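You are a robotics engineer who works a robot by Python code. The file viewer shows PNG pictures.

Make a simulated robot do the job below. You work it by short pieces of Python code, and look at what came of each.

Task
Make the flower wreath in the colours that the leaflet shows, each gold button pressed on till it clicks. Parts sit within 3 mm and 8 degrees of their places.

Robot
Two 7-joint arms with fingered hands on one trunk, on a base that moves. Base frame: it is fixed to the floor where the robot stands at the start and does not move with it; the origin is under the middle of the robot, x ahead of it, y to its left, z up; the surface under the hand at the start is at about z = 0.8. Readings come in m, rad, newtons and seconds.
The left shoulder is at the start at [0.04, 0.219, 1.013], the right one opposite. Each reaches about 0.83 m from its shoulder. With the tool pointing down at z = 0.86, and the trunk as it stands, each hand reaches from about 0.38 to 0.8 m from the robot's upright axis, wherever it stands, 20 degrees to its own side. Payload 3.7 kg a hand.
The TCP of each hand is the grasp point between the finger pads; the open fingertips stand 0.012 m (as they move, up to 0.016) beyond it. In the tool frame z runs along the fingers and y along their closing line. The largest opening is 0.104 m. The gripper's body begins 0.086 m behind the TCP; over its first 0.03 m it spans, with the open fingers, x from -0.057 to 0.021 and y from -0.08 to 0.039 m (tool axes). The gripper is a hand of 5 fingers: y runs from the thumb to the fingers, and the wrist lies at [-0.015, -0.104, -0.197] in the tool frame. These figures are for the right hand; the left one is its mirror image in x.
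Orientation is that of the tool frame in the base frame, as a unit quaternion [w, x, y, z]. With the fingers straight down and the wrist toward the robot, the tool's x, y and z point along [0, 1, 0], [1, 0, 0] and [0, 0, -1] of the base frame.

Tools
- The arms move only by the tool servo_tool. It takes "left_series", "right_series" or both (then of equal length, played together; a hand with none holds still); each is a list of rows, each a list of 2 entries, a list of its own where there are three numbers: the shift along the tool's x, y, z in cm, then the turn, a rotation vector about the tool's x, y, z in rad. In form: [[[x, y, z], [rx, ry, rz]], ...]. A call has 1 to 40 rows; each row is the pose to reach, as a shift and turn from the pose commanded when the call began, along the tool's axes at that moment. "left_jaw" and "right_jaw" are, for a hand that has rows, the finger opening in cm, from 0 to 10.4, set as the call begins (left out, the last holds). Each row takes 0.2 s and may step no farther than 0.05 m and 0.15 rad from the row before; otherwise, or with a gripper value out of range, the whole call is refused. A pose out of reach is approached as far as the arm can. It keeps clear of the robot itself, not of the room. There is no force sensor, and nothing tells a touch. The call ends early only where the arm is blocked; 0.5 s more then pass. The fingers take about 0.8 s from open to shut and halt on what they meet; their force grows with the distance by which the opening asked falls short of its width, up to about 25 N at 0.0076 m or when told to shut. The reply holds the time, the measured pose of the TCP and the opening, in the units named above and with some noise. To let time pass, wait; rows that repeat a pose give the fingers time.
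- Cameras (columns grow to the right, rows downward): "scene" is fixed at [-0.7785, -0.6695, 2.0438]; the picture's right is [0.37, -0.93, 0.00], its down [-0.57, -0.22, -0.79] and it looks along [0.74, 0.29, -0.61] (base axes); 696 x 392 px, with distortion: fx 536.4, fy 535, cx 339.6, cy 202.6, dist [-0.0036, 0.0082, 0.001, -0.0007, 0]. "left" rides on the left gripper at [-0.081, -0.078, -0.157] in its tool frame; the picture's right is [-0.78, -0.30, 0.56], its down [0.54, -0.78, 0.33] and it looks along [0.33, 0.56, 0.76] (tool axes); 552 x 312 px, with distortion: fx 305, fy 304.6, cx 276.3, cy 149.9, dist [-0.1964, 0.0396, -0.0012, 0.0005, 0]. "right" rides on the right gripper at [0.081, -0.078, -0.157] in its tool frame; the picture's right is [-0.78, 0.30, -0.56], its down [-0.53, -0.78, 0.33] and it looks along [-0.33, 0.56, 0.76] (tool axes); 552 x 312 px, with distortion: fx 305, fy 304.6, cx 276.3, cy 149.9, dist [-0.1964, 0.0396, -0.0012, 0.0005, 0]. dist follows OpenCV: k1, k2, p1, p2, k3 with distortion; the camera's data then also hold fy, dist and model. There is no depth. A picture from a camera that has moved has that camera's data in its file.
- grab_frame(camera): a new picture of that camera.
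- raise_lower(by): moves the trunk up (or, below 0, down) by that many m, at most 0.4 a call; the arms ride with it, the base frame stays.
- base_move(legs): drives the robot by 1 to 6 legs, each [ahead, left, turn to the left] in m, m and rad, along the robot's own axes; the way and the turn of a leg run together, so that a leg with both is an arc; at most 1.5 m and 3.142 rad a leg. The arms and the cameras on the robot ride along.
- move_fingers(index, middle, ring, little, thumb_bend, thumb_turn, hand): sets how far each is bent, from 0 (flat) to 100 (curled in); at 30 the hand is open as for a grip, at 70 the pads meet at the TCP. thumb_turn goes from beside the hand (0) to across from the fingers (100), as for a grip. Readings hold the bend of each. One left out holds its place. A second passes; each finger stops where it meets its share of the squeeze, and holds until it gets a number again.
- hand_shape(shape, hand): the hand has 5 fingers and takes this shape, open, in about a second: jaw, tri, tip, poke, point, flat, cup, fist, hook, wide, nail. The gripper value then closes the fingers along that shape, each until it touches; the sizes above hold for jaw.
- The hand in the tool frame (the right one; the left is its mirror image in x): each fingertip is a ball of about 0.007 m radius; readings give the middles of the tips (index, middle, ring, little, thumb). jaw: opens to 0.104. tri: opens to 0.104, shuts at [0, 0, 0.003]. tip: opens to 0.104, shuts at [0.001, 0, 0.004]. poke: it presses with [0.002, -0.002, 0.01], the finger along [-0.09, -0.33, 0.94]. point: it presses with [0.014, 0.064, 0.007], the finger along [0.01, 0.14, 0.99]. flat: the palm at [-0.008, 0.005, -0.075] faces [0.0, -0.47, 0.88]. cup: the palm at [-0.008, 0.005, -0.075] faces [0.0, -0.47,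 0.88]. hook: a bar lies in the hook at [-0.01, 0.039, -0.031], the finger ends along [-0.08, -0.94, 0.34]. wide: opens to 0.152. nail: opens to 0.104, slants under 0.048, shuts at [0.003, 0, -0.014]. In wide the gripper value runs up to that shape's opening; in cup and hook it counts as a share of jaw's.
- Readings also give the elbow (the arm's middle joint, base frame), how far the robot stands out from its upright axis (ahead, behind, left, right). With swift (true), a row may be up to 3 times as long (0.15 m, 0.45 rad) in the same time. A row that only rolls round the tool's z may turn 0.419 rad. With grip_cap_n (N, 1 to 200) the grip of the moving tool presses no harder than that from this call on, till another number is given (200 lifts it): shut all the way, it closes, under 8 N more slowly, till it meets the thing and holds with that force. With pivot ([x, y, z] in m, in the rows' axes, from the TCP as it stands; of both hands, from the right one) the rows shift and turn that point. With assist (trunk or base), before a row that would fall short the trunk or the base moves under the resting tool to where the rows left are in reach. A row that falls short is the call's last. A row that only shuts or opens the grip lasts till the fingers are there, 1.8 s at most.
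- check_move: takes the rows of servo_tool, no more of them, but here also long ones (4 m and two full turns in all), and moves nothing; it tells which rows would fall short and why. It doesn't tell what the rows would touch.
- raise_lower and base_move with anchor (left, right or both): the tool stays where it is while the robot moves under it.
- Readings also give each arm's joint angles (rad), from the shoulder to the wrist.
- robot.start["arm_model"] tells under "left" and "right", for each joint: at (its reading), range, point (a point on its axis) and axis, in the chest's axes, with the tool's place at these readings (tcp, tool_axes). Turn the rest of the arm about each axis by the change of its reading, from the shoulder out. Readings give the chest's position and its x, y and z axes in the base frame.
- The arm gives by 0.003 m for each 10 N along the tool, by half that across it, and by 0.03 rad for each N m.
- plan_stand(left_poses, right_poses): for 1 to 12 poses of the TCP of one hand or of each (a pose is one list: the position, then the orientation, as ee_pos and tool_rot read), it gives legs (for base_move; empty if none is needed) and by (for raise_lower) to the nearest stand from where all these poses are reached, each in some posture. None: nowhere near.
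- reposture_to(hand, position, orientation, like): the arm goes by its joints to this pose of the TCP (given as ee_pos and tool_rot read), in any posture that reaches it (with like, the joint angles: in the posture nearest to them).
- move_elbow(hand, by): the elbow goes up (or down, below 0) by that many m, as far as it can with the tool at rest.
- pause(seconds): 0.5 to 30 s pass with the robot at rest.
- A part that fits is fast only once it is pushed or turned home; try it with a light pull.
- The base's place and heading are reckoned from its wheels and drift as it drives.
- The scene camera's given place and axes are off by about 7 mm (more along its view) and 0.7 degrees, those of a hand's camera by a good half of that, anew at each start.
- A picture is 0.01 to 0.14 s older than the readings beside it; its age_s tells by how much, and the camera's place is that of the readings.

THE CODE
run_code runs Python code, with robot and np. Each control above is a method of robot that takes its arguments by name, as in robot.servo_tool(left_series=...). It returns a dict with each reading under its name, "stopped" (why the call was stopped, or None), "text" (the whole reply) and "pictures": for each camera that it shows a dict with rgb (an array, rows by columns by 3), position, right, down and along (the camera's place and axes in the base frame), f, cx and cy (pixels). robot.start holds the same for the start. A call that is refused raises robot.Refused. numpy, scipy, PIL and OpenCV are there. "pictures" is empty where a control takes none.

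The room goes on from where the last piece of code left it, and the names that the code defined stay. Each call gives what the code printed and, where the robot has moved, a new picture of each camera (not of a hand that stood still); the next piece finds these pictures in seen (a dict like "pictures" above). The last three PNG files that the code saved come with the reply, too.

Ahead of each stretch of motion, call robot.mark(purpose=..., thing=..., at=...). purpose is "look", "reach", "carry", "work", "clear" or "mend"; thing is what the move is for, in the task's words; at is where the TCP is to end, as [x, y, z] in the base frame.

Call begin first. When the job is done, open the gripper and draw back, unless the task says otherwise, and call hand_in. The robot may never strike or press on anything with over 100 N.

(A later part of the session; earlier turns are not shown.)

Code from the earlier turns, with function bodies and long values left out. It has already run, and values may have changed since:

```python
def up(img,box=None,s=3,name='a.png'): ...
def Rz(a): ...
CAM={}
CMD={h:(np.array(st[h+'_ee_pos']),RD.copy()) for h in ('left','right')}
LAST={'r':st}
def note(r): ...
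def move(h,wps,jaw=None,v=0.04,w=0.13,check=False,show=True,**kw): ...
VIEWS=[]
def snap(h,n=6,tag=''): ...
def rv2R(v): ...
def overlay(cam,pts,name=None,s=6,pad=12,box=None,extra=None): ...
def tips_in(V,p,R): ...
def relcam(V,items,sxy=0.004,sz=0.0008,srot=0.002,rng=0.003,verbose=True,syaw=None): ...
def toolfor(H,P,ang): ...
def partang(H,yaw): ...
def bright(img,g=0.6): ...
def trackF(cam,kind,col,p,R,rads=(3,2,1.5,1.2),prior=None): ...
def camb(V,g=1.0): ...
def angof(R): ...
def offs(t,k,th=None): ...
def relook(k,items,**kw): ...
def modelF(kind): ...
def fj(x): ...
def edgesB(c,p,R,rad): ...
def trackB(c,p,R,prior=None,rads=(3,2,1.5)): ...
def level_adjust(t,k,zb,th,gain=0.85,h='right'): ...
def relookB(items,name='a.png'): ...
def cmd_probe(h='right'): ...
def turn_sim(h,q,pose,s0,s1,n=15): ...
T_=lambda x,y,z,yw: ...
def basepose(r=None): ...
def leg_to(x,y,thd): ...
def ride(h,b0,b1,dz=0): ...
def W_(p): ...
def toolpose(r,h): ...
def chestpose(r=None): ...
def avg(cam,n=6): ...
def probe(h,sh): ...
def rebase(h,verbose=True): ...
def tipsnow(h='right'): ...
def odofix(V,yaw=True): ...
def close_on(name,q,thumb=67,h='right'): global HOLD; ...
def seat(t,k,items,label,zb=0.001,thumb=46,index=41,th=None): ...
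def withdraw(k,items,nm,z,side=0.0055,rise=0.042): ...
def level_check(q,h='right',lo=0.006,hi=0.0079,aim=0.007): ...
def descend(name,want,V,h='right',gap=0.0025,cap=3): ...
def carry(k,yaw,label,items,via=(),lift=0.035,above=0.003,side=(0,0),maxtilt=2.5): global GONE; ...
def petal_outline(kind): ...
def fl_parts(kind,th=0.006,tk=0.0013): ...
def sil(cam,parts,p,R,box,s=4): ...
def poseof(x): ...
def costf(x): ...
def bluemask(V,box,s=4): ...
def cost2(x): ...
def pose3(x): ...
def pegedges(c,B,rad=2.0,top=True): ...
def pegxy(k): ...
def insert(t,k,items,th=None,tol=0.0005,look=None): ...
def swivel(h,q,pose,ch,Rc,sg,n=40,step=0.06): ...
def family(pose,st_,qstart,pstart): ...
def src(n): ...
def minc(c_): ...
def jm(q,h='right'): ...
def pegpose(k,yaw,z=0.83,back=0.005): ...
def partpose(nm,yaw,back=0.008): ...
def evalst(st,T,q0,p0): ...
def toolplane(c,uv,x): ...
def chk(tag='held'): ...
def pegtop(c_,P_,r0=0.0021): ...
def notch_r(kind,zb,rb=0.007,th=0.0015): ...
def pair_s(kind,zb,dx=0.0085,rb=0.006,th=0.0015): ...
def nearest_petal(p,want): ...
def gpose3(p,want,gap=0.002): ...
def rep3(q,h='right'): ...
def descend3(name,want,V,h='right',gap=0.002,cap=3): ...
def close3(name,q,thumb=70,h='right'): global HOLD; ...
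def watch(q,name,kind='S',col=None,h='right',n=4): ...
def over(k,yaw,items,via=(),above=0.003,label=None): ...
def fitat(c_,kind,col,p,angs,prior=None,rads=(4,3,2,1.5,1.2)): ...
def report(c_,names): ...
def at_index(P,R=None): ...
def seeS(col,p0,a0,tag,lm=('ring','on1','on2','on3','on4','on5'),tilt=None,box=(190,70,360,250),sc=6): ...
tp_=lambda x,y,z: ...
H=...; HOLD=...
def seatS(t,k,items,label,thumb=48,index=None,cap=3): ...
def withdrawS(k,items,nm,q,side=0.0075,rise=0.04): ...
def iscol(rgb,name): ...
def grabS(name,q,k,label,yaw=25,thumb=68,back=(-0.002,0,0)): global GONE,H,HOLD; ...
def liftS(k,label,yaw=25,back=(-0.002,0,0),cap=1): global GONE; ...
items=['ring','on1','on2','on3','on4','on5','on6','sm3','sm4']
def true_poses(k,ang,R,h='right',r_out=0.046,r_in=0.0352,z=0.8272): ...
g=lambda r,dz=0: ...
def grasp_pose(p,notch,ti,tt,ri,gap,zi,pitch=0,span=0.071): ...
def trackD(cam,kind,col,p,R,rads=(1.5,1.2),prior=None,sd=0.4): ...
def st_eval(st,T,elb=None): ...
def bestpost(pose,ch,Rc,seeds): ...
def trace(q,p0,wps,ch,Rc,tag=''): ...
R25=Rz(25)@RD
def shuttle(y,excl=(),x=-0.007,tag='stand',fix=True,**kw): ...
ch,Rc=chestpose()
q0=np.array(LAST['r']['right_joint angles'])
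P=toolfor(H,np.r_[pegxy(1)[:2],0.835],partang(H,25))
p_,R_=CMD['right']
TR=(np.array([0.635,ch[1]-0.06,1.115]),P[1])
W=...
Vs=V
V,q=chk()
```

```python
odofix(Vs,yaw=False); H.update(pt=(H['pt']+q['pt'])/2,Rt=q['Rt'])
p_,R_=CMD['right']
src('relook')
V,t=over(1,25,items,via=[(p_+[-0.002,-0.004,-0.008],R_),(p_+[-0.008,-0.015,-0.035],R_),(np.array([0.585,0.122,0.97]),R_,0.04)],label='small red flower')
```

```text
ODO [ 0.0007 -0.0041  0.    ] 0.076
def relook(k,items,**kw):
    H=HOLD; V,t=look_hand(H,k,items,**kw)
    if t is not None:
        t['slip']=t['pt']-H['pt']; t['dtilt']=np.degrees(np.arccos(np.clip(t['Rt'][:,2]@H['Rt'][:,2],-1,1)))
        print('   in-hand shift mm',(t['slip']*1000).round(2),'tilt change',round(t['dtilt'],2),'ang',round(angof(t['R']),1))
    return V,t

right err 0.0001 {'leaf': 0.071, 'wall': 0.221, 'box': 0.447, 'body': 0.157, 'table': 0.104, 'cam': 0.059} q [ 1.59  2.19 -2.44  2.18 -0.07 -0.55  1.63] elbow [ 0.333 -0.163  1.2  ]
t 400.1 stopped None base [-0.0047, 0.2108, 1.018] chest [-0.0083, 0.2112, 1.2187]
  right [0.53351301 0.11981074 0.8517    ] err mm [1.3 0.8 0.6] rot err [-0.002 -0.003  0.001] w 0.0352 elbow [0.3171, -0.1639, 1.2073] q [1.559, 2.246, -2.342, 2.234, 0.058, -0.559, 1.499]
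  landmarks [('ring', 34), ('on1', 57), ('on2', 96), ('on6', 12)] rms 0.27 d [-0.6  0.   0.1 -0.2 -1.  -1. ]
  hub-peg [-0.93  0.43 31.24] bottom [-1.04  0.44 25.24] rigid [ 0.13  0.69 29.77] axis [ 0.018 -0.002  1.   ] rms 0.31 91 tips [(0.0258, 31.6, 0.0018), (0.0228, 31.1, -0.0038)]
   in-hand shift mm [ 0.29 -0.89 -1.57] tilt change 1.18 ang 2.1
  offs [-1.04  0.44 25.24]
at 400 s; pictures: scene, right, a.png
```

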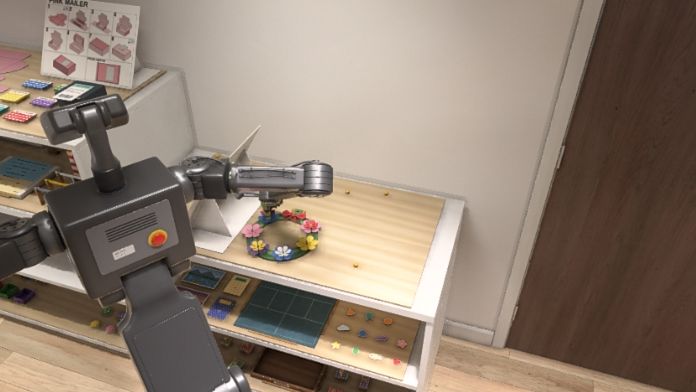

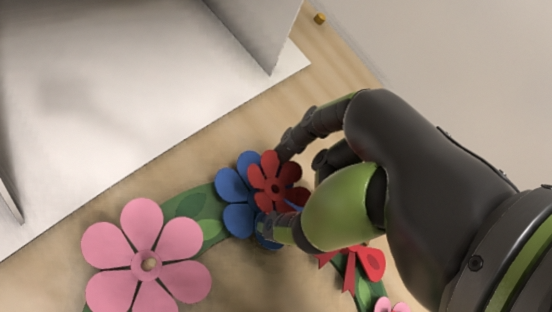

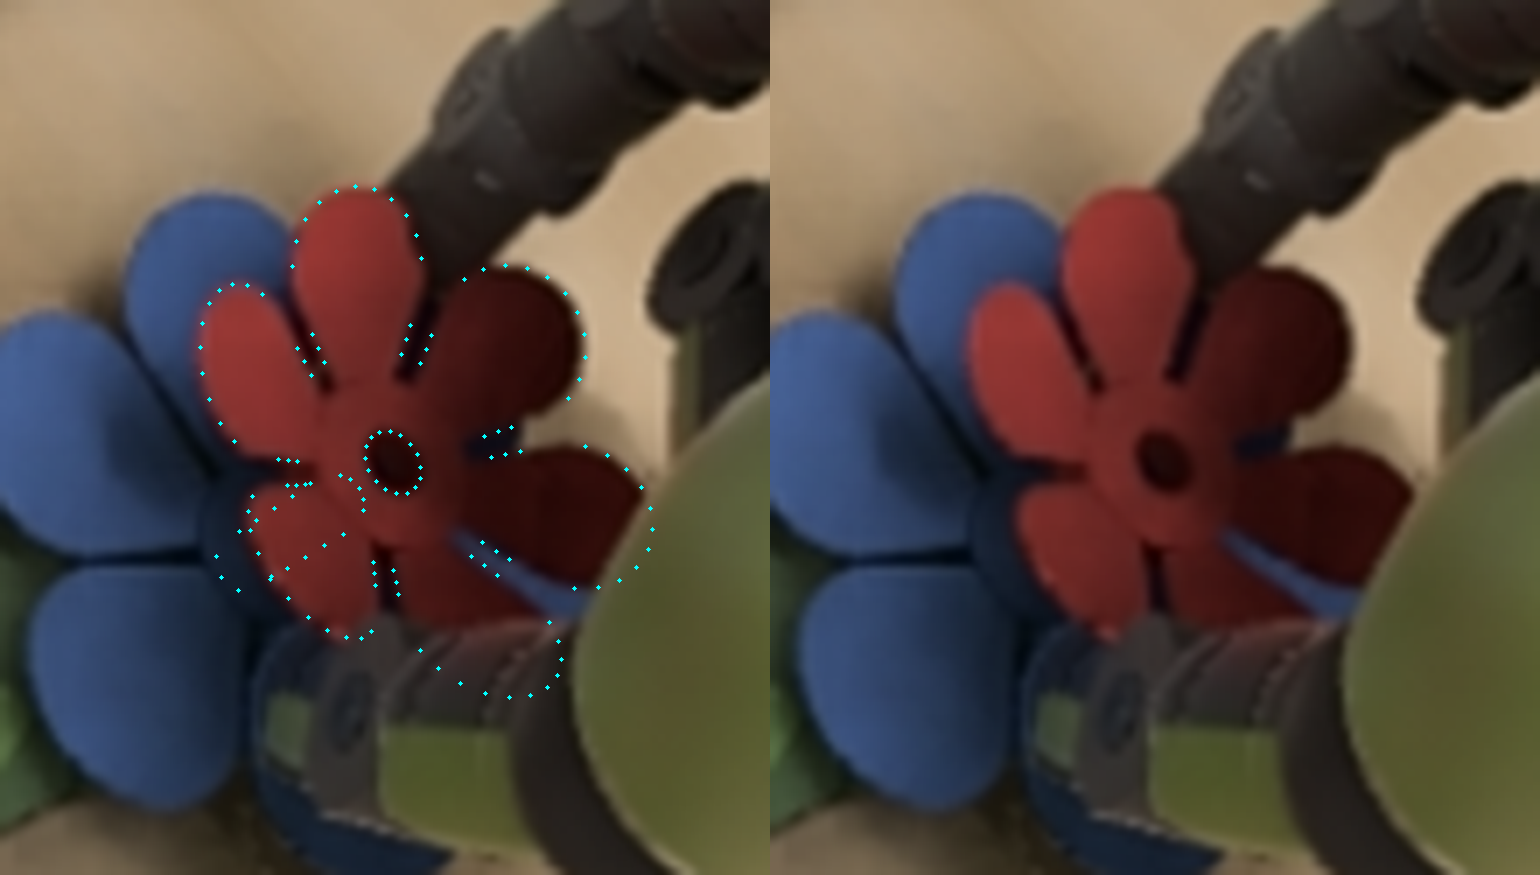

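```python
from PIL import Image
print([(i,VIEWS[i].get('tag')) for i in range(len(VIEWS)-8,len(VIEWS))])
ims=[VIEWS[i]['rgb'] for i in (-6,-5,-2,-1)]
box=(235,140,320,225)
cr=[np.asarray(Image.fromarray(np.uint8(np.clip(bright(i,0.7),0,255))).crop(box).resize((510,510),Image.BICUBIC)) for i in ims]
Image.fromarray(np.vstack([np.hstack(cr[:2]),np.hstack(cr[2:])])).save('a.png')
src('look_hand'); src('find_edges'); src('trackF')
```

```text
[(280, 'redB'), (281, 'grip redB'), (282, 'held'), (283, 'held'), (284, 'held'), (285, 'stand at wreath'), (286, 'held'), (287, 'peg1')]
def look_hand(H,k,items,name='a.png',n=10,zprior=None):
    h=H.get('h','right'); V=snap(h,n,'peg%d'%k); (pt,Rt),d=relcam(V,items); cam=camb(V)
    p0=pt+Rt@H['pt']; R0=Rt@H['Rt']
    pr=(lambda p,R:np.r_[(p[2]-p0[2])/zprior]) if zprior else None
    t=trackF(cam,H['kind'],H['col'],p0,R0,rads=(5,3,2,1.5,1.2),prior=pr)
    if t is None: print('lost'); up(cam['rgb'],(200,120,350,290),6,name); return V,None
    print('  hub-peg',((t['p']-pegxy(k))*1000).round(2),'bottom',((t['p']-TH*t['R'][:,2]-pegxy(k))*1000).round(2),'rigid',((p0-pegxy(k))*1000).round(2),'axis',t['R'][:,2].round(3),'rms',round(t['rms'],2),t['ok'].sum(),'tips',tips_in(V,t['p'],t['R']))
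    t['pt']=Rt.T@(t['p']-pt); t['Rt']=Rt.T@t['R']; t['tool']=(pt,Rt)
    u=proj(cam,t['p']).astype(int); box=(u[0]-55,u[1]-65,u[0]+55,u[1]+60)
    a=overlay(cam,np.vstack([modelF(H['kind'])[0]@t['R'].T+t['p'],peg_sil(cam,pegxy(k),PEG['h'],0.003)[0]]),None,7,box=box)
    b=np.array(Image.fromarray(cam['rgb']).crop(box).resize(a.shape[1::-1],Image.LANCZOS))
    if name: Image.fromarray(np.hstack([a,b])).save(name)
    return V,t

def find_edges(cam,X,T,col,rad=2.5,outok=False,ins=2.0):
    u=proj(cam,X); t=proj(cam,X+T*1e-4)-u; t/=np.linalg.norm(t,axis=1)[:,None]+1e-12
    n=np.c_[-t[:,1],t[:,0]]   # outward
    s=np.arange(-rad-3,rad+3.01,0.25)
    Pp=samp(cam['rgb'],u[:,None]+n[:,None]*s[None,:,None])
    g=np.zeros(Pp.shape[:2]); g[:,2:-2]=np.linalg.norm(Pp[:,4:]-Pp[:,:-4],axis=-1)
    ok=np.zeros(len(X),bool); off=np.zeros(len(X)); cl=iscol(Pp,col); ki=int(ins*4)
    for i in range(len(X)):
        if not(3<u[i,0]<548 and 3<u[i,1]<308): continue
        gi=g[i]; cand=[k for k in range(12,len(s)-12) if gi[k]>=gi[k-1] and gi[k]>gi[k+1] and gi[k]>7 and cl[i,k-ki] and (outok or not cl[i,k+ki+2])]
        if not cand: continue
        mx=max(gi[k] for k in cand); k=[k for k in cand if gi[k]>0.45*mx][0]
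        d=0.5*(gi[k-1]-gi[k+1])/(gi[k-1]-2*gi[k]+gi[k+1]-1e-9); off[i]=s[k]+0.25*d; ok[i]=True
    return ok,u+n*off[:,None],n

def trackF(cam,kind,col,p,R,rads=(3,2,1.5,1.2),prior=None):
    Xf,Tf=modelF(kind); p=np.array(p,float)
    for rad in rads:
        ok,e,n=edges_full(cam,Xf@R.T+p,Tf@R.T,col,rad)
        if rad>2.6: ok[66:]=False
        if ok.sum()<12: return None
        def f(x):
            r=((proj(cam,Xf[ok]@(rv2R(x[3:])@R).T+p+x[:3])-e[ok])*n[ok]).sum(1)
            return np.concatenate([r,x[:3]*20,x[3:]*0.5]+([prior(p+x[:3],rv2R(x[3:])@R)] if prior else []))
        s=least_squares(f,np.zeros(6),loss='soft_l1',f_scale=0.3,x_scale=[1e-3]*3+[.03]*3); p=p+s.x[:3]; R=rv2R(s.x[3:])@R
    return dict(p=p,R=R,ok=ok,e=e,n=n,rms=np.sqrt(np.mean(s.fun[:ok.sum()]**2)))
at 400 s; pictures: a.png
```

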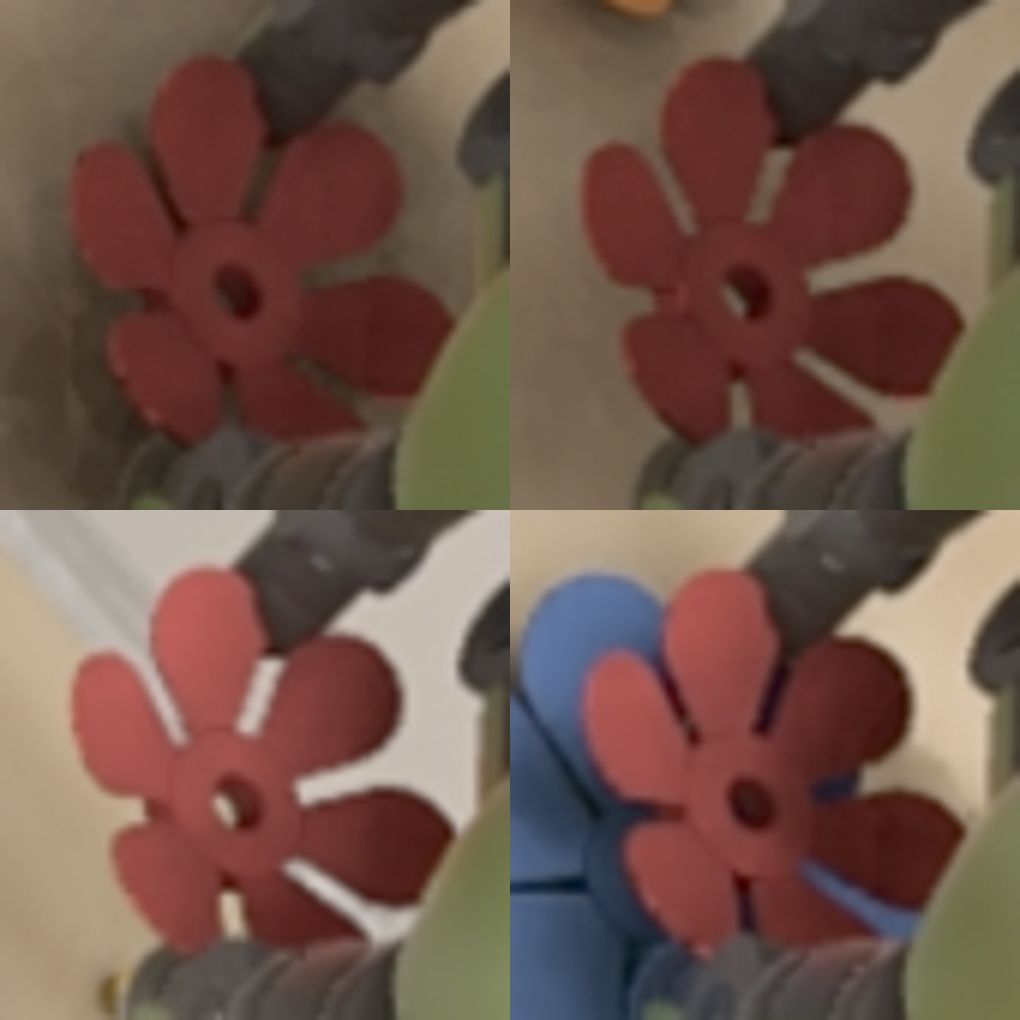

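```python
def debias(t,b):
    t['pt']=t['pt']-b; t['p']=t['p']-t['tool'][1]@b; t['slip']=t['pt']-HOLD['pt']; return t
ray_=np.array([0.0023,0.0083,0.0046])-CAM['right'][0]; ray_/=np.linalg.norm(ray_)
BIAS=ray_*((t['pt'][2]-0.0044)/ray_[2]); print(BIAS)
H['pt']=t['pt']-BIAS; t=debias(t,BIAS); print((offs(t,1,0.006)*1000).round(2))
def lookb(k):
    def f():
        V,t=relook(k,items)
        if t is not None: t=debias(t,BIAS); print('    debiased offs',(offs(t,k,HOLD['th'])*1000).round(2),'slip',(t['slip']*1000).round(2))
        return V,t
    return f
V,t=insert(t,1,items,look=lookb(1))
```

```text
[ 0.00051686 -0.00054901 -0.00103822]
[-0.24  0.3  24.25]
  landmarks [('ring', 35), ('on1', 53), ('on2', 96), ('on6', 12)] rms 0.28 d [-0.1  0.3  0.2 -0.1 -0.6 -1.5]
  hub-peg [-0.4   0.48 29.14] bottom [-0.5   0.49 23.14] rigid [ 0.49  0.31 28.02] axis [ 0.017 -0.002  1.   ] rms 0.27 88 tips [(0.0253, 31.4, 0.0016), (0.0233, 31.1, -0.0039)]
   in-hand shift mm [ 0.58 -0.6  -1.18] tilt change 0.11 ang 2.2
    debiased offs [ 0.3   0.35 22.15] slip [ 0.07 -0.05 -0.14]
  landmarks [('ring', 35), ('on1', 45), ('on2', 98), ('on6', 12)] rms 0.27 d [-0.   0.9  0.5 -0.1 -0.9 -1.1]
  hub-peg [-0.72 -0.58 26.27] bottom [-0.63 -0.84 20.27] rigid [-0.43 -0.73 23.97] axis [-0.014  0.043  0.999] rms 0.24 86 tips [(0.0245, 31.2, 0.0001), (0.0241, 30.7, -0.0055)]
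   in-hand shift mm [ 0.38  0.07 -2.29] tilt change 3.15 ang 2.2
    debiased offs [ 0.17 -0.98 19.28] slip [-0.14  0.62 -1.25]
STOP: shifted in the fingers
at 402 s; pictures: scene, right, a.png
```

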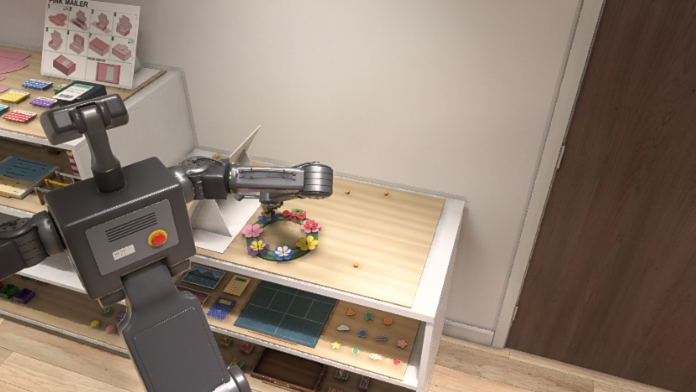

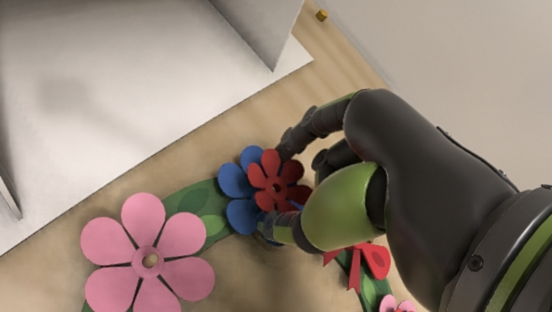

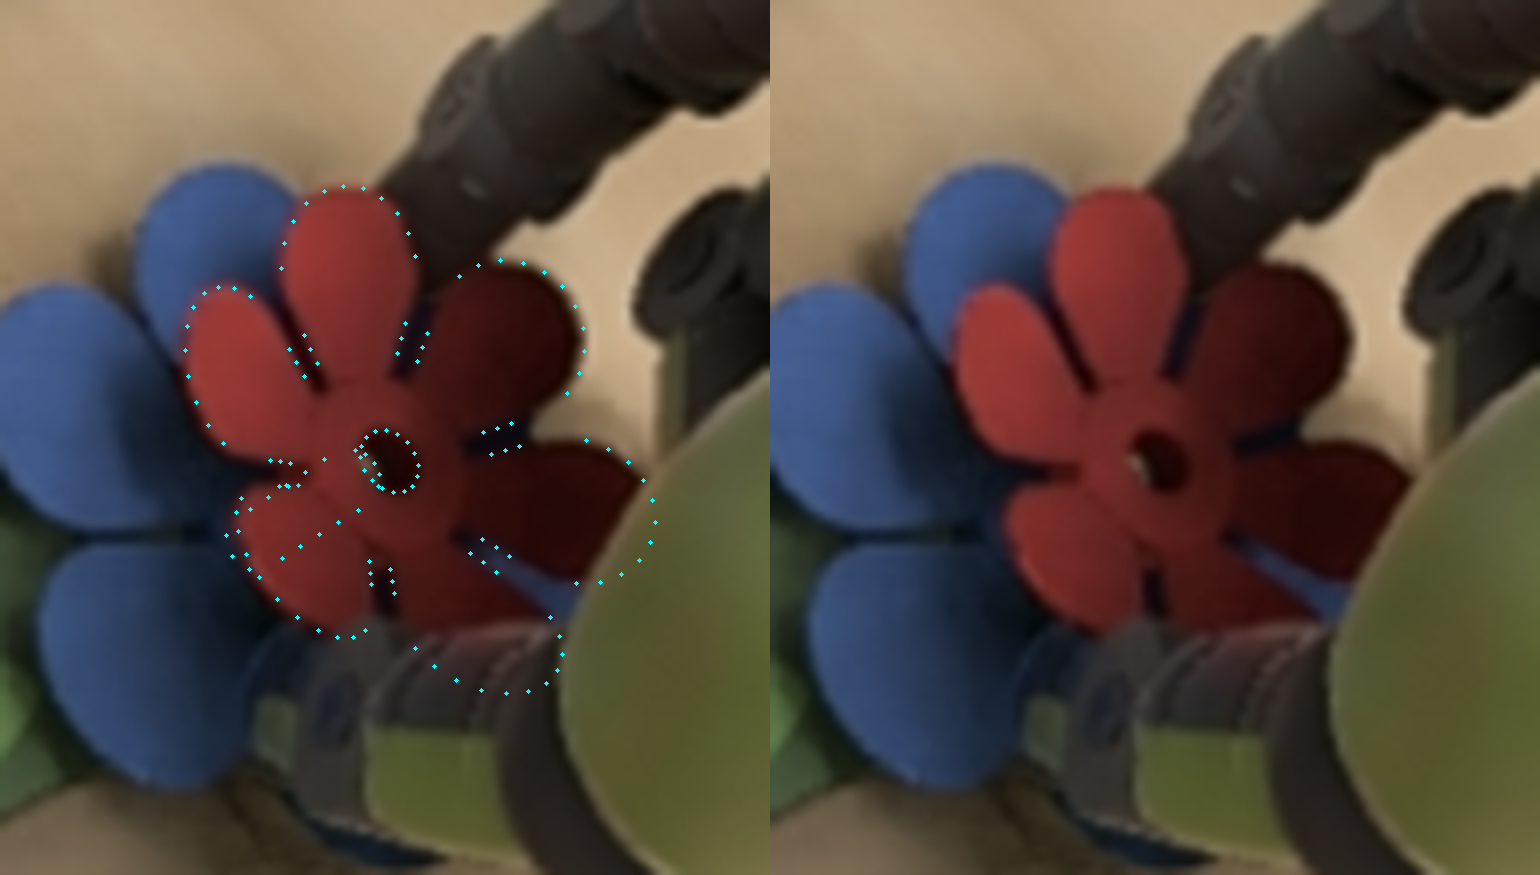

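```python
t['p']=t['p']+t['tool'][1]@BIAS; t['pt']=t['pt']+BIAS; H.update(pt=t['pt'],Rt=t['Rt'])
o=offs(t,1,0.006); p,R=CMD['right']; print(o*1000,(t['tool'][0]-p)*1000)
r=move('right',[(p+np.r_[-0.9*o[:2],0.0],R)],show=False); V,t=relook(1,items); print((offs(t,1,0.006)*1000).round(2),((t['tool'][0]-CMD['right'][0])*1000).round(2))
```

```text
[-0.63384145 -0.83621322 20.27445927] [-0.22852421  0.09030796  1.12441512]
  landmarks [('ring', 35), ('on1', 45), ('on2', 98), ('on6', 12)] rms 0.28 d [-0.1  0.6  0.4 -0.3 -0.8 -1.2]
  hub-peg [-0.91 -0.61 26.77] bottom [-0.99 -0.91 20.78] rigid [-0.37 -0.67 26.01] axis [0.014 0.05  0.999] rms 0.3 88 tips [(0.0251, 31.2, 0.0), (0.0226, 31.8, -0.0079)]
   in-hand shift mm [ 0.33 -0.38 -0.8 ] tilt change 1.6 ang 1.9
[-0.99 -0.91 20.78] [-0.45 -0.76  0.87]
at 402 s; pictures: scene, a.png
```

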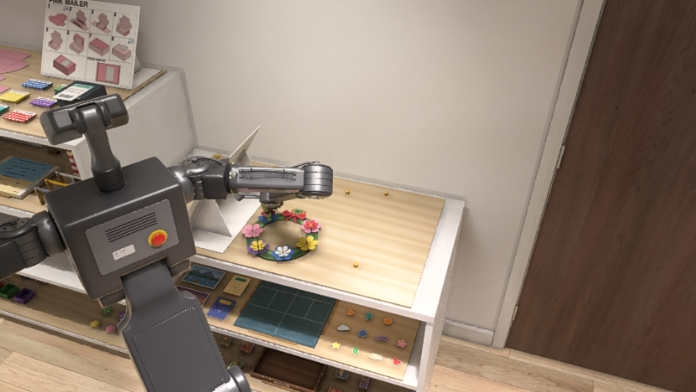

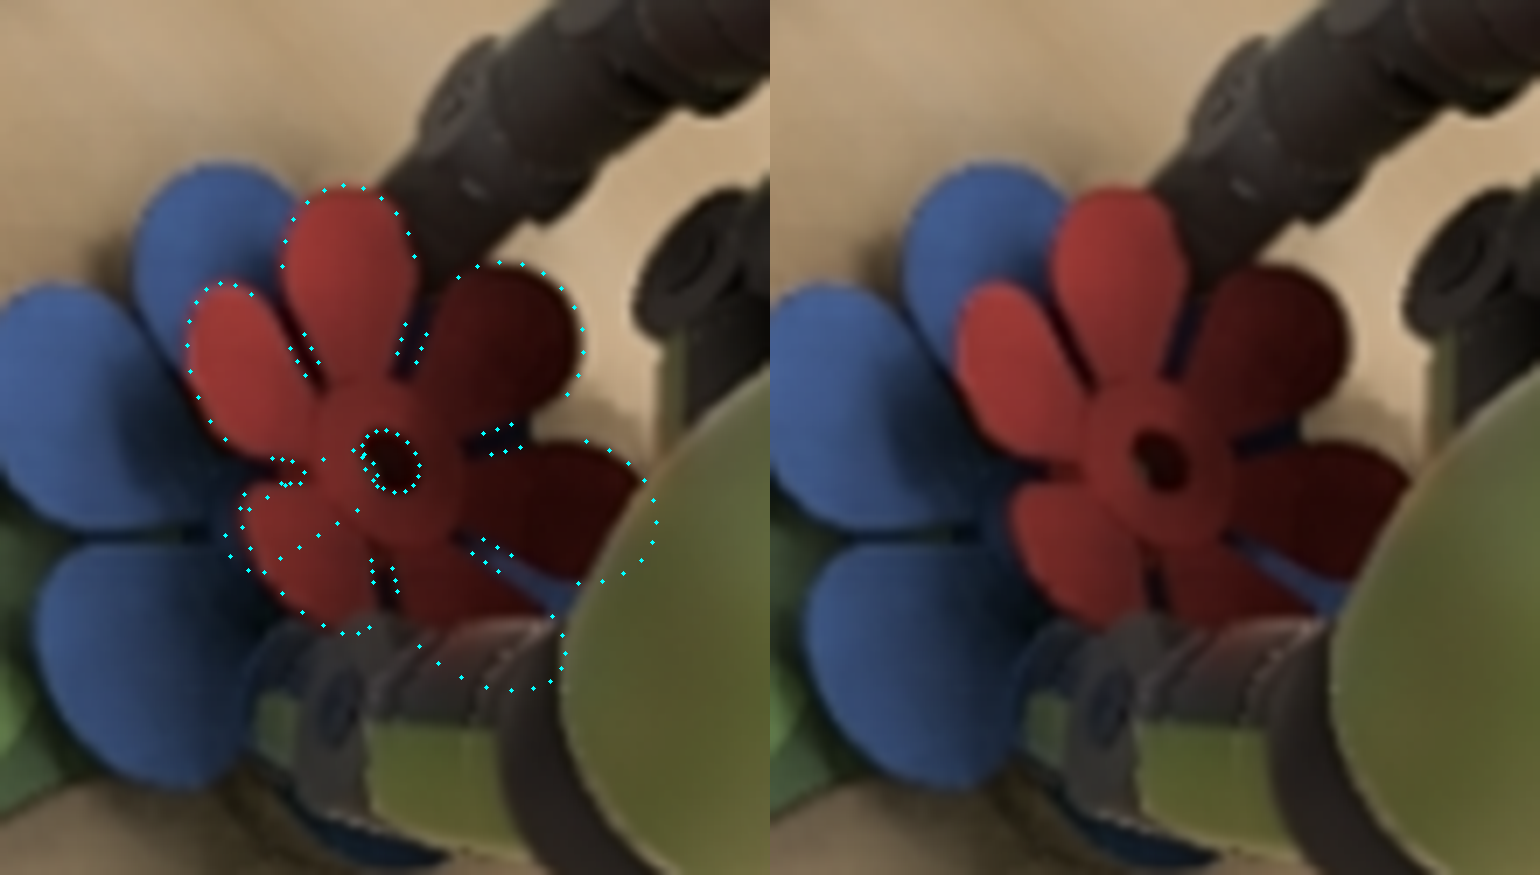

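```python
print(LAST['r']['right_bend'],LAST['r']['right_fingertips'],tipsnow()[[0,4]])
H.update(pt=t['pt'],Rt=t['Rt']); o=offs(t,1,0.006); p,R=CMD['right']
r=move('right',[(p+np.r_[-0.85*o[:2],0.0002],R)],show=False); V,t=relook(1,items); print((offs(t,1,0.006)*1000).round(2),((t['tool'][0]-CMD['right'][0])*1000).round(2),LAST['r']['right_bend'])
```

```text
[49.0, 100.0, 100.0, 100.0, 68.0, 100.0] [[0.0068, 0.0326, 0.0049], [-0.0105, -0.0067, -0.0576], [-0.0248, -0.0101, -0.062], [-0.0363, -0.0087, -0.0673], [-0.0009, -0.0152, 0.005]] [[ 0.00667496  0.03292475  0.00538869]
 [-0.00140927 -0.01502987  0.00538301]]
  landmarks [('ring', 34), ('on1', 49), ('on2', 96)] rms 0.26 d [ 0.1 -0.3  0.3 -0.8 -0.7 -1.2]
  hub-peg [-0.15  0.63 27.42] bottom [-0.28  0.31 21.43] rigid [ 0.1   0.78 27.52] axis [0.021 0.054 0.998] rms 0.25 89 tips [(0.0258, 32.9, 0.0005), (0.022, 29.5, -0.0078)]
   in-hand shift mm [-0.03 -0.3   0.07] tilt change 0.45 ang 2.0
[-0.28  0.31 21.43] [-0.28 -0.14  1.42] [49.0, 100.0, 100.0, 100.0, 68.0, 100.0]
at 403 s; pictures: scene, a.png
```

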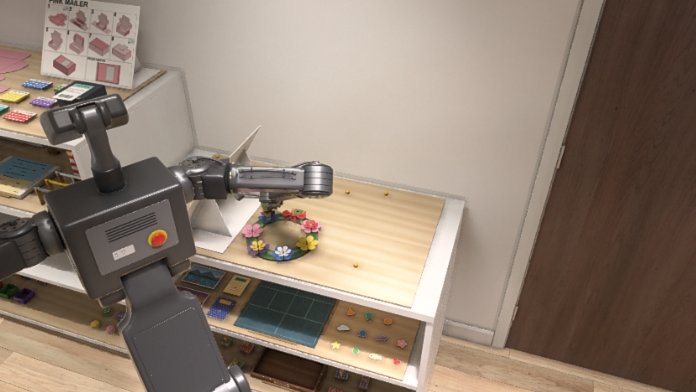

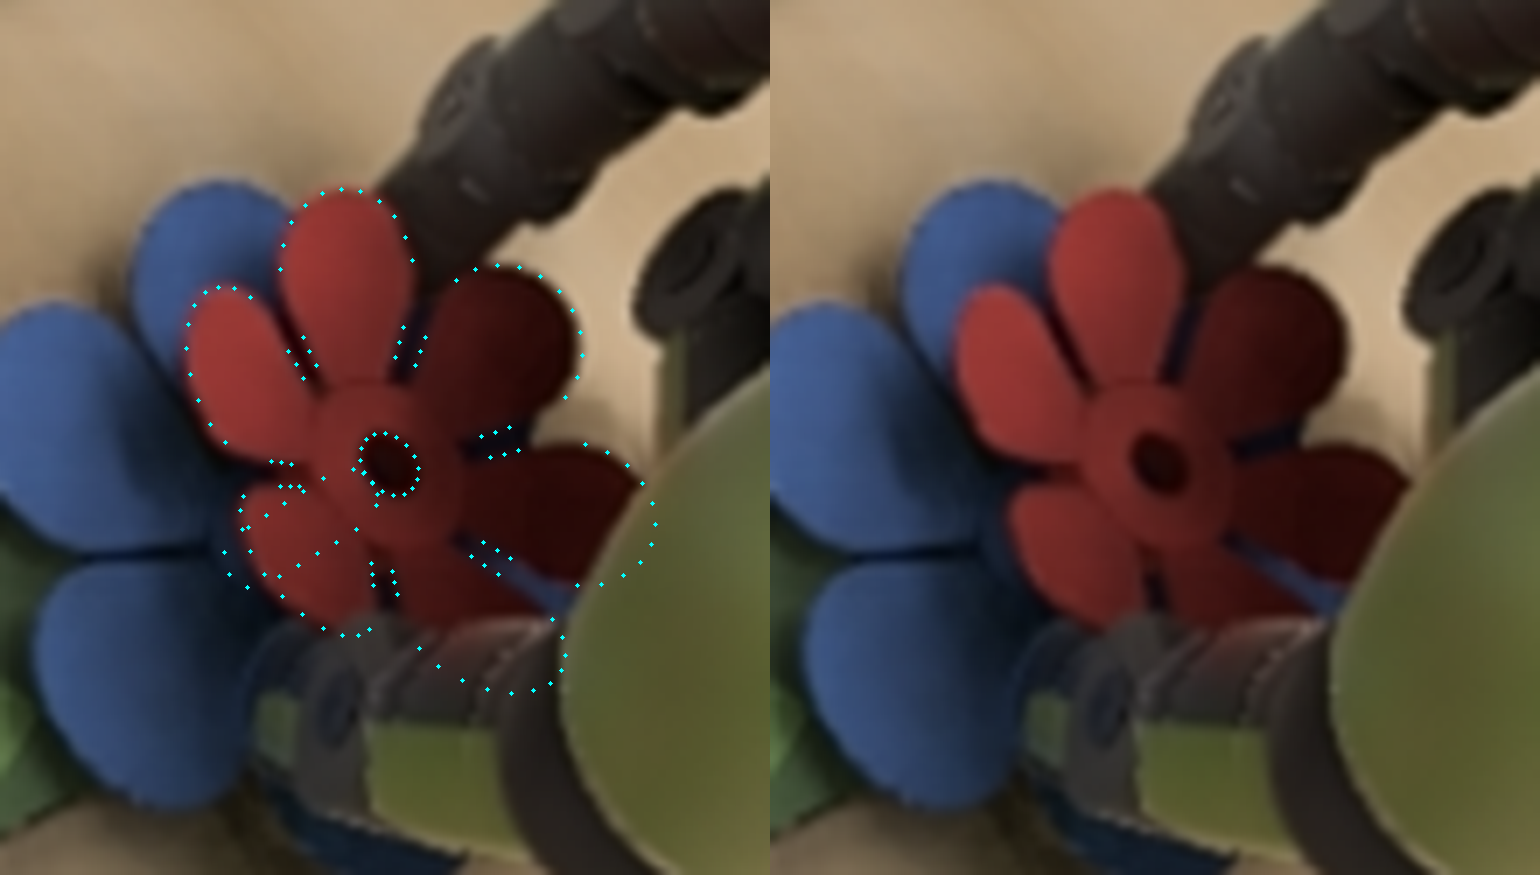

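```python
H.update(pt=t['pt'],Rt=t['Rt']); o=offs(t,1,0.006); p,R=CMD['right']
r=move('right',[(p+np.r_[-0.5*o[:2],-0.0012],R),(p+np.r_[-0.5*o[:2],-0.0032],R)],show=False); V,t=relook(1,items); print((offs(t,1,0.006)*1000).round(2),((t['tool'][0]-CMD['right'][0])*1000).round(2),LAST['r']['right_bend'])
```

```text
landmarks [('ring', 34), ('on1', 37), ('on2', 96), ('on6', 12)] rms 0.31 d [-0.7 -0.   0.2 -0.4 -0.6 -0.9]
  hub-peg [-0.57  0.47 24.39] bottom [-0.52 -0.18 18.43] rigid [-0.4   0.67 23.78] axis [-0.009  0.109  0.994] rms 0.25 86 tips [(0.0265, 31.7, 0.0002), (0.0211, 29.7, -0.0084)]
   in-hand shift mm [-0.07 -0.17 -0.64] tilt change 3.62 ang 2.1
[-0.52 -0.18 18.43] [-0.67  0.05  0.99] [49.0, 100.0, 100.0, 100.0, 68.0, 100.0]
at 404 s; pictures: scene, right, a.png
```

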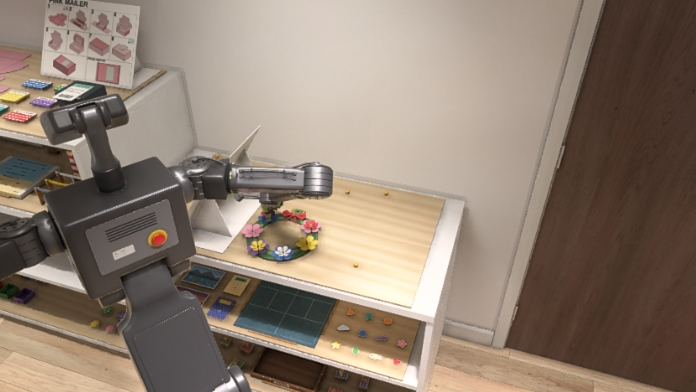

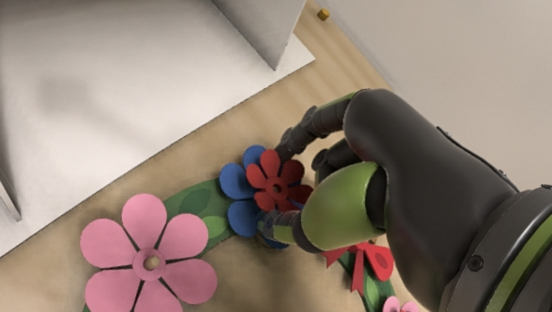

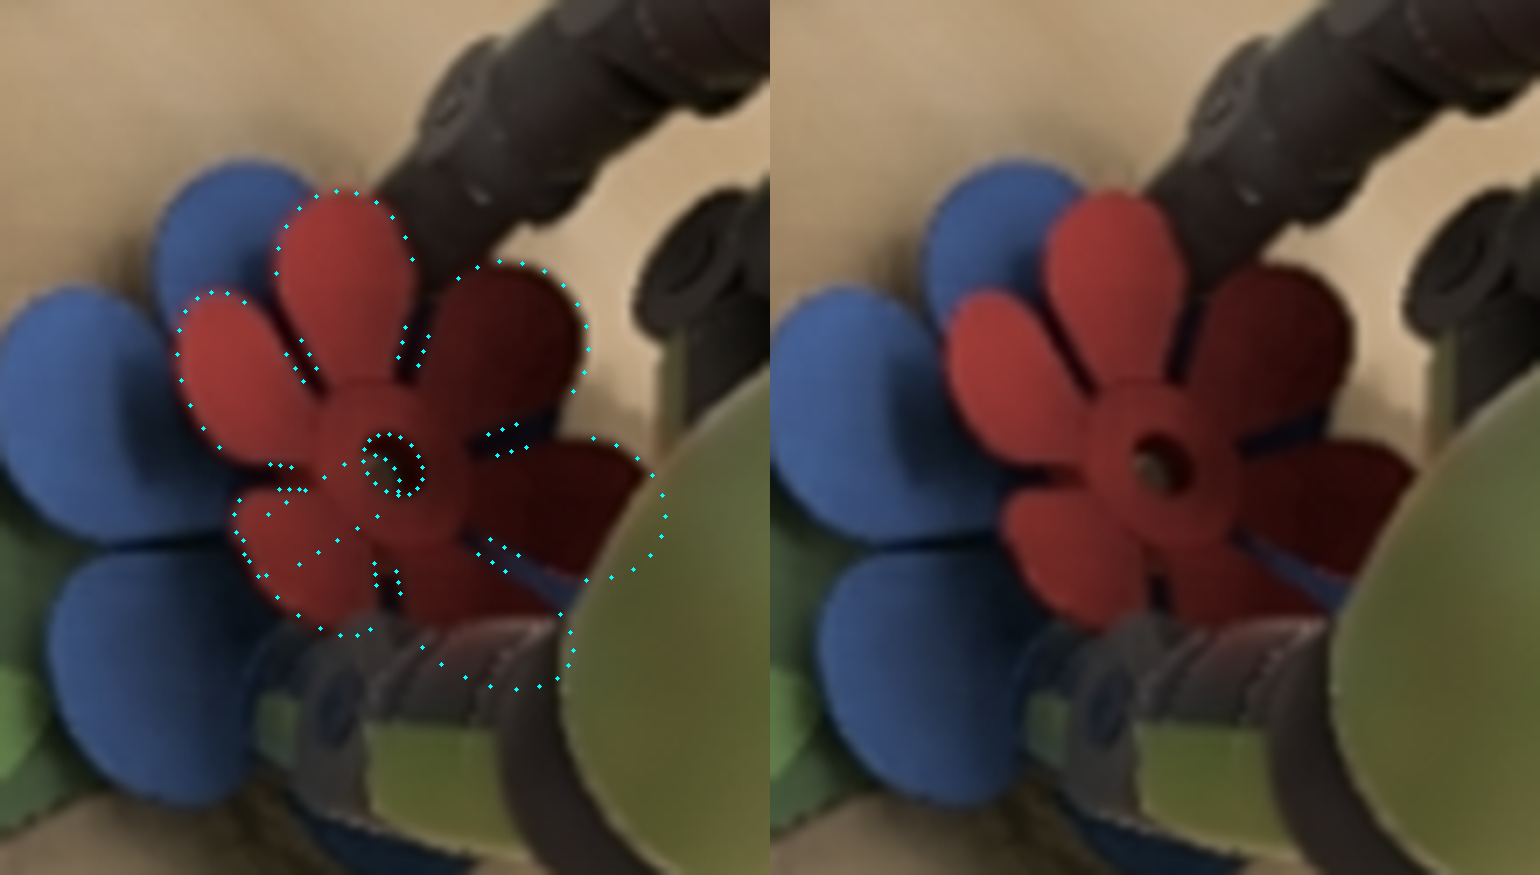

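```python
H.update(pt=t['pt'],Rt=t['Rt']); Xl=modelF('L')[0]; rr=np.hypot(Xl[:,0],Xl[:,1]); print(sorted(set(zip(rr.round(3),(Xl[:,2]*1000).round(1))))[::3])
p,R=CMD['right']; r=move('right',[(p+[0.0003,-0.0003,-0.0019],R)],show=False); V,t=relook(1,items); print((offs(t,1,0.006)*1000).round(2),LAST['r']['right_bend'])
pt,Rt=t['tool']; print((tipsnow()[[0,4]]@Rt.T+pt-pegxy(1)).round(4))
```

```text
[(np.float64(0.003), np.float64(0.0)), (np.float64(0.018), np.float64(1.6)), (np.float64(0.035), np.float64(5.9)), (np.float64(0.038), np.float64(7.0))]
  landmarks [('ring', 34), ('on1', 24), ('on2', 96)] rms 0.28 d [-0.4  0.1  0.5 -0.6 -0.8 -1.1]
  hub-peg [-0.6   0.49 23.49] bottom [-0.66 -0.06 17.52] rigid [-0.16  0.42 23.17] axis [0.01  0.091 0.996] rms 0.33 89 tips [(0.0266, 31.2, -0.0002), (0.021, 30.8, -0.0091)]
   in-hand shift mm [ 0.26 -0.33 -0.35] tilt change 1.52 ang 2.0
[-0.66 -0.06 17.52] [49.0, 100.0, 100.0, 100.0, 68.0, 100.0]
[[ 0.0216  0.0161  0.0227]
 [-0.0183 -0.0109  0.0167]]
at 404 s; pictures: scene, a.png
```

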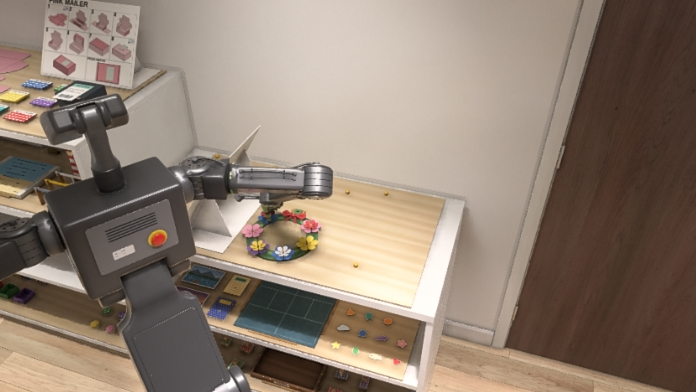

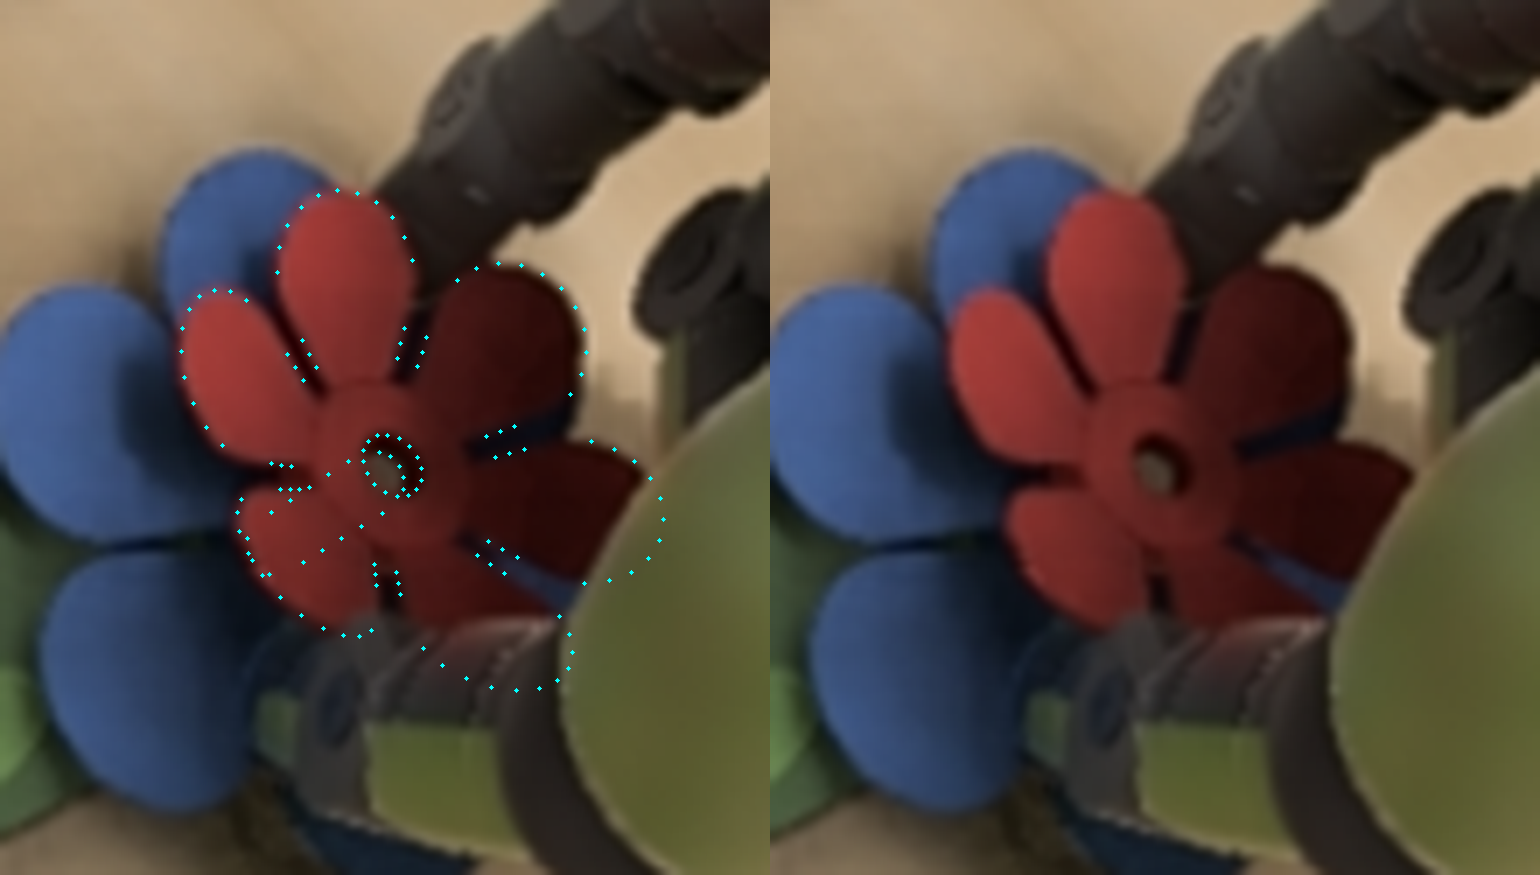

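```python
def letgoS(t,k,label,thumb=48):
    H=HOLD; h='right'; p_,R_=CMD[h]; robot.mark(purpose='clear',thing=label,at=(p_+R_[:,1]*0.005+[0,0,0.04]).tolist())
    r=note(robot.move_fingers(hand=h,thumb_bend=thumb,thumb_turn=100)); print('  open',r['time_s'],r[h+'_bend'],r[h+'_fingertips'][0],r[h+'_fingertips'][4])
    V=snap(h,8,'let go'); relcam(V,items,verbose=False); c_=camb(V); bst=None
    for dz in (0,-0.004,-0.008):
        q=trackF(c_,'S',H['col'],t['p']+[0,0,dz],t['R'],rads=(5,3,2,1.5,1.2))
        if q is not None and (bst is None or q['ok'].sum()/(0.2+q['rms'])>bst['ok'].sum()/(0.2+bst['rms'])): bst=q
    q=bst; overlay(camb(V,0.7),modelF('S')[0]@q['R'].T+q['p'],'b.png',5,box=(200,100,360,270))
    print('  rel peg',((q['p']-pegxy(k))*1000).round(2),'axis',q['R'][:,2].round(3),'ang',round(angof(q['R']),1),'rms',round(q['rms'],2),q['ok'].sum(),'tips',tips_in(V,q['p'],q['R']))
    return V,q
V,q=letgoS(t,1,'small red flower',thumb=50)
```

```text
open 405.1 [50.0, 100.0, 100.0, 100.0, 64.0, 100.0] [0.0068, 0.0326, 0.0049] [0.0021, -0.0182, 0.0036]
  rel peg [ 0.01  0.25 22.01] axis [-0.042  0.124  0.991] ang 1.0 rms 0.29 95 tips [(0.0261, 32.9, 0.0005), (0.0247, 23.2, -0.0056)]
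at 405 s; pictures: scene, b.png
```

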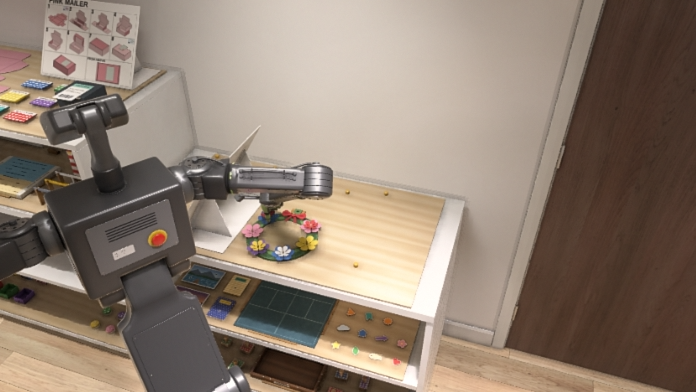

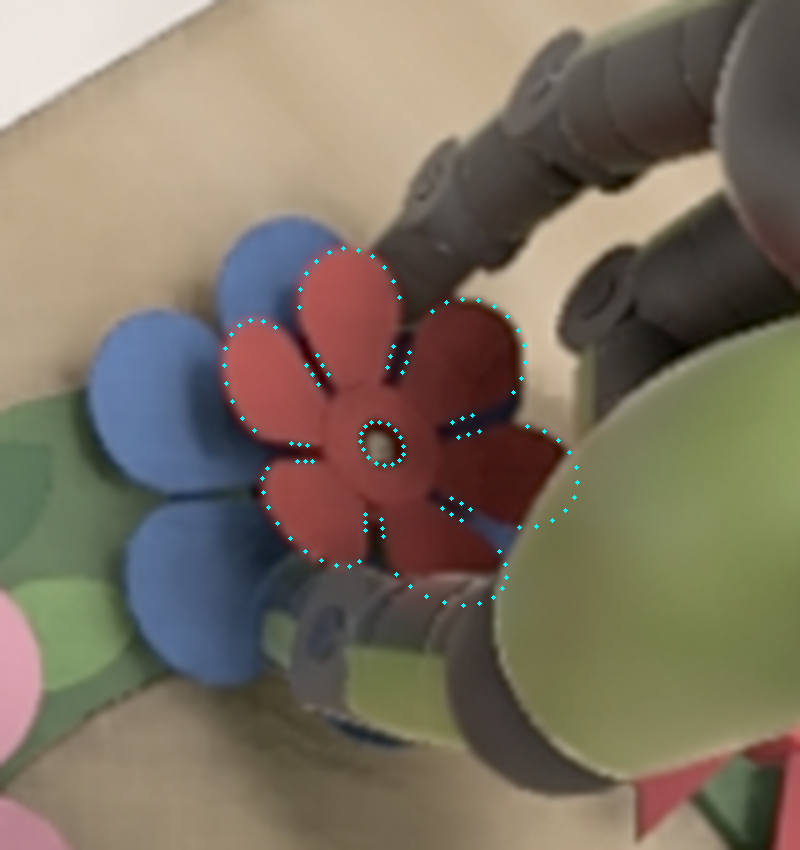

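```python
p,R=CMD['right']; ti=tipsnow()[0]; c0=p+R@ti; ax=R[:,0]*[1,1,0]; ax/=np.linalg.norm(ax)
dR=rv2R(ax*np.radians(2.6)); Rn=dR@R; pn=c0-Rn@ti; tt=tipsnow()[4]; print('thumb dz',((pn+Rn@tt)-(p+R@tt)).round(4))
r=move('right',[(pn,Rn)],show=False,grip_cap_n=3); print(r['time_s'],r['right_bend'],r['right_fingertips'][4])
def seeS(k,p0,R0,tag='let go'):
    V=snap('right',8,tag); relcam(V,items,verbose=False); c_=camb(V); bst=None
    for dz in (0,-0.004,-0.008):
        q=trackF(c_,'S',HOLD['col'],p0+[0,0,dz],R0,rads=(5,3,2,1.5,1.2))
        if q is not None and (bst is None or q['ok'].sum()/(0.2+q['rms'])>bst['ok'].sum()/(0.2+bst['rms'])): bst=q
    q=bst; overlay(camb(V,0.7),modelF('S')[0]@q['R'].T+q['p'],'b.png',5,box=(200,100,360,270))
    print('  rel peg',((q['p']-pegxy(k))*1000).round(2),'axis',q['R'][:,2].round(3),'ang',round(angof(q['R']),1),'rms',round(q['rms'],2),q['ok'].sum(),'tips',tips_in(V,q['p'],q['R']))
    return V,q
V,q=seeS(1,q['p'],q['R'])
```

```text
thumb dz [-0.0002 -0.0001  0.0023]
405.8 [50.0, 100.0, 100.0, 100.0, 60.0, 100.0] [0.0023, -0.025, 0.0035]
  rel peg [-0.55 -0.17 14.09] axis [-0.115 -0.047  0.992] ang 3.7 rms 0.3 106 tips [(0.0277, 29.8, 0.0037), (0.0299, 21.7, 0.0073)]
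at 406 s; pictures: scene, right, b.png
```

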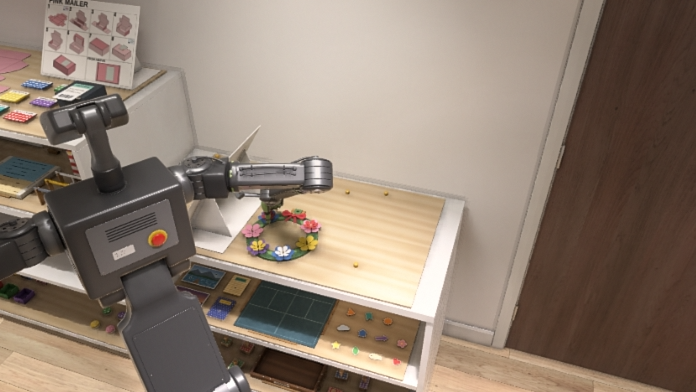

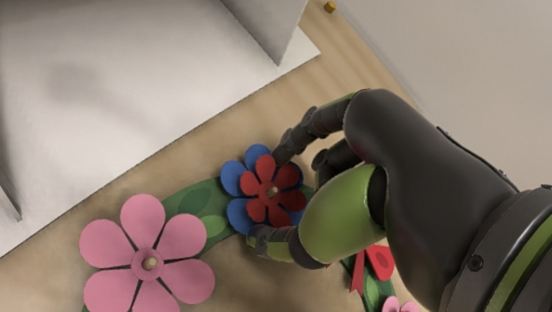

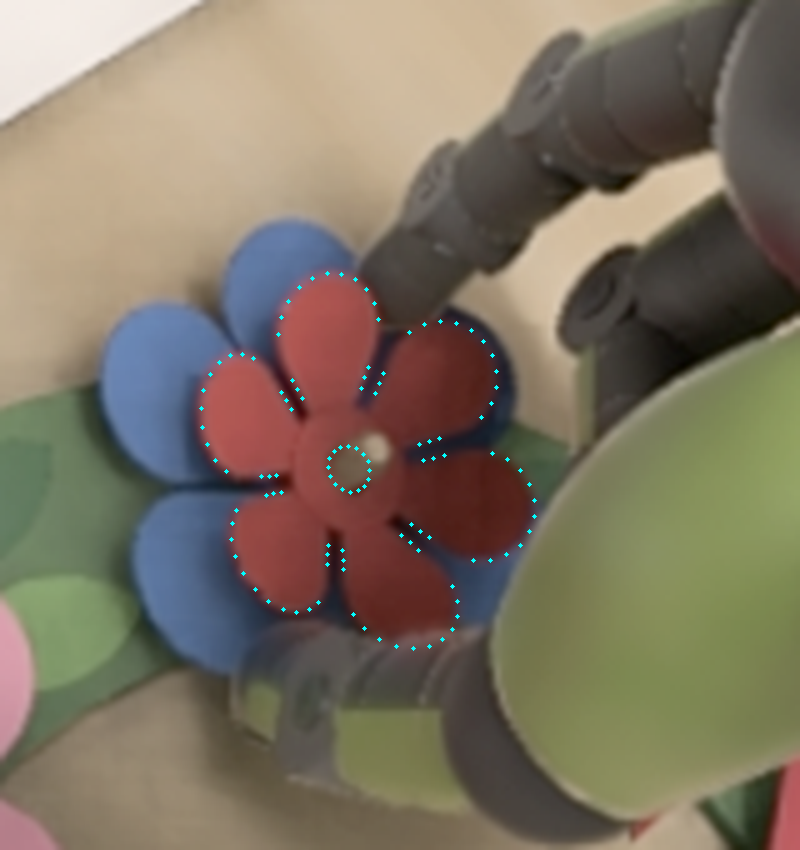

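```python
V,q=withdrawS(1,items,'sm1',q,side=0.005,rise=0.035); print(LAST['r']['right_bend'])
```

```text
sm1 [-0.21  0.12 13.23] [-0.001 -0.006  1.   ] ang 4.6 0.29 105
  on1 [ 0.5 -0.1  6.3] ang -2.4 was 0.5 rms 0.27 54
  on2 [0.2 0.2 6.3] ang -2.3 was -2.6 rms 0.26 93
[50.0, 100.0, 100.0, 100.0, 50.0, 100.0]
at 408 s; pictures: scene, right, c.png
```

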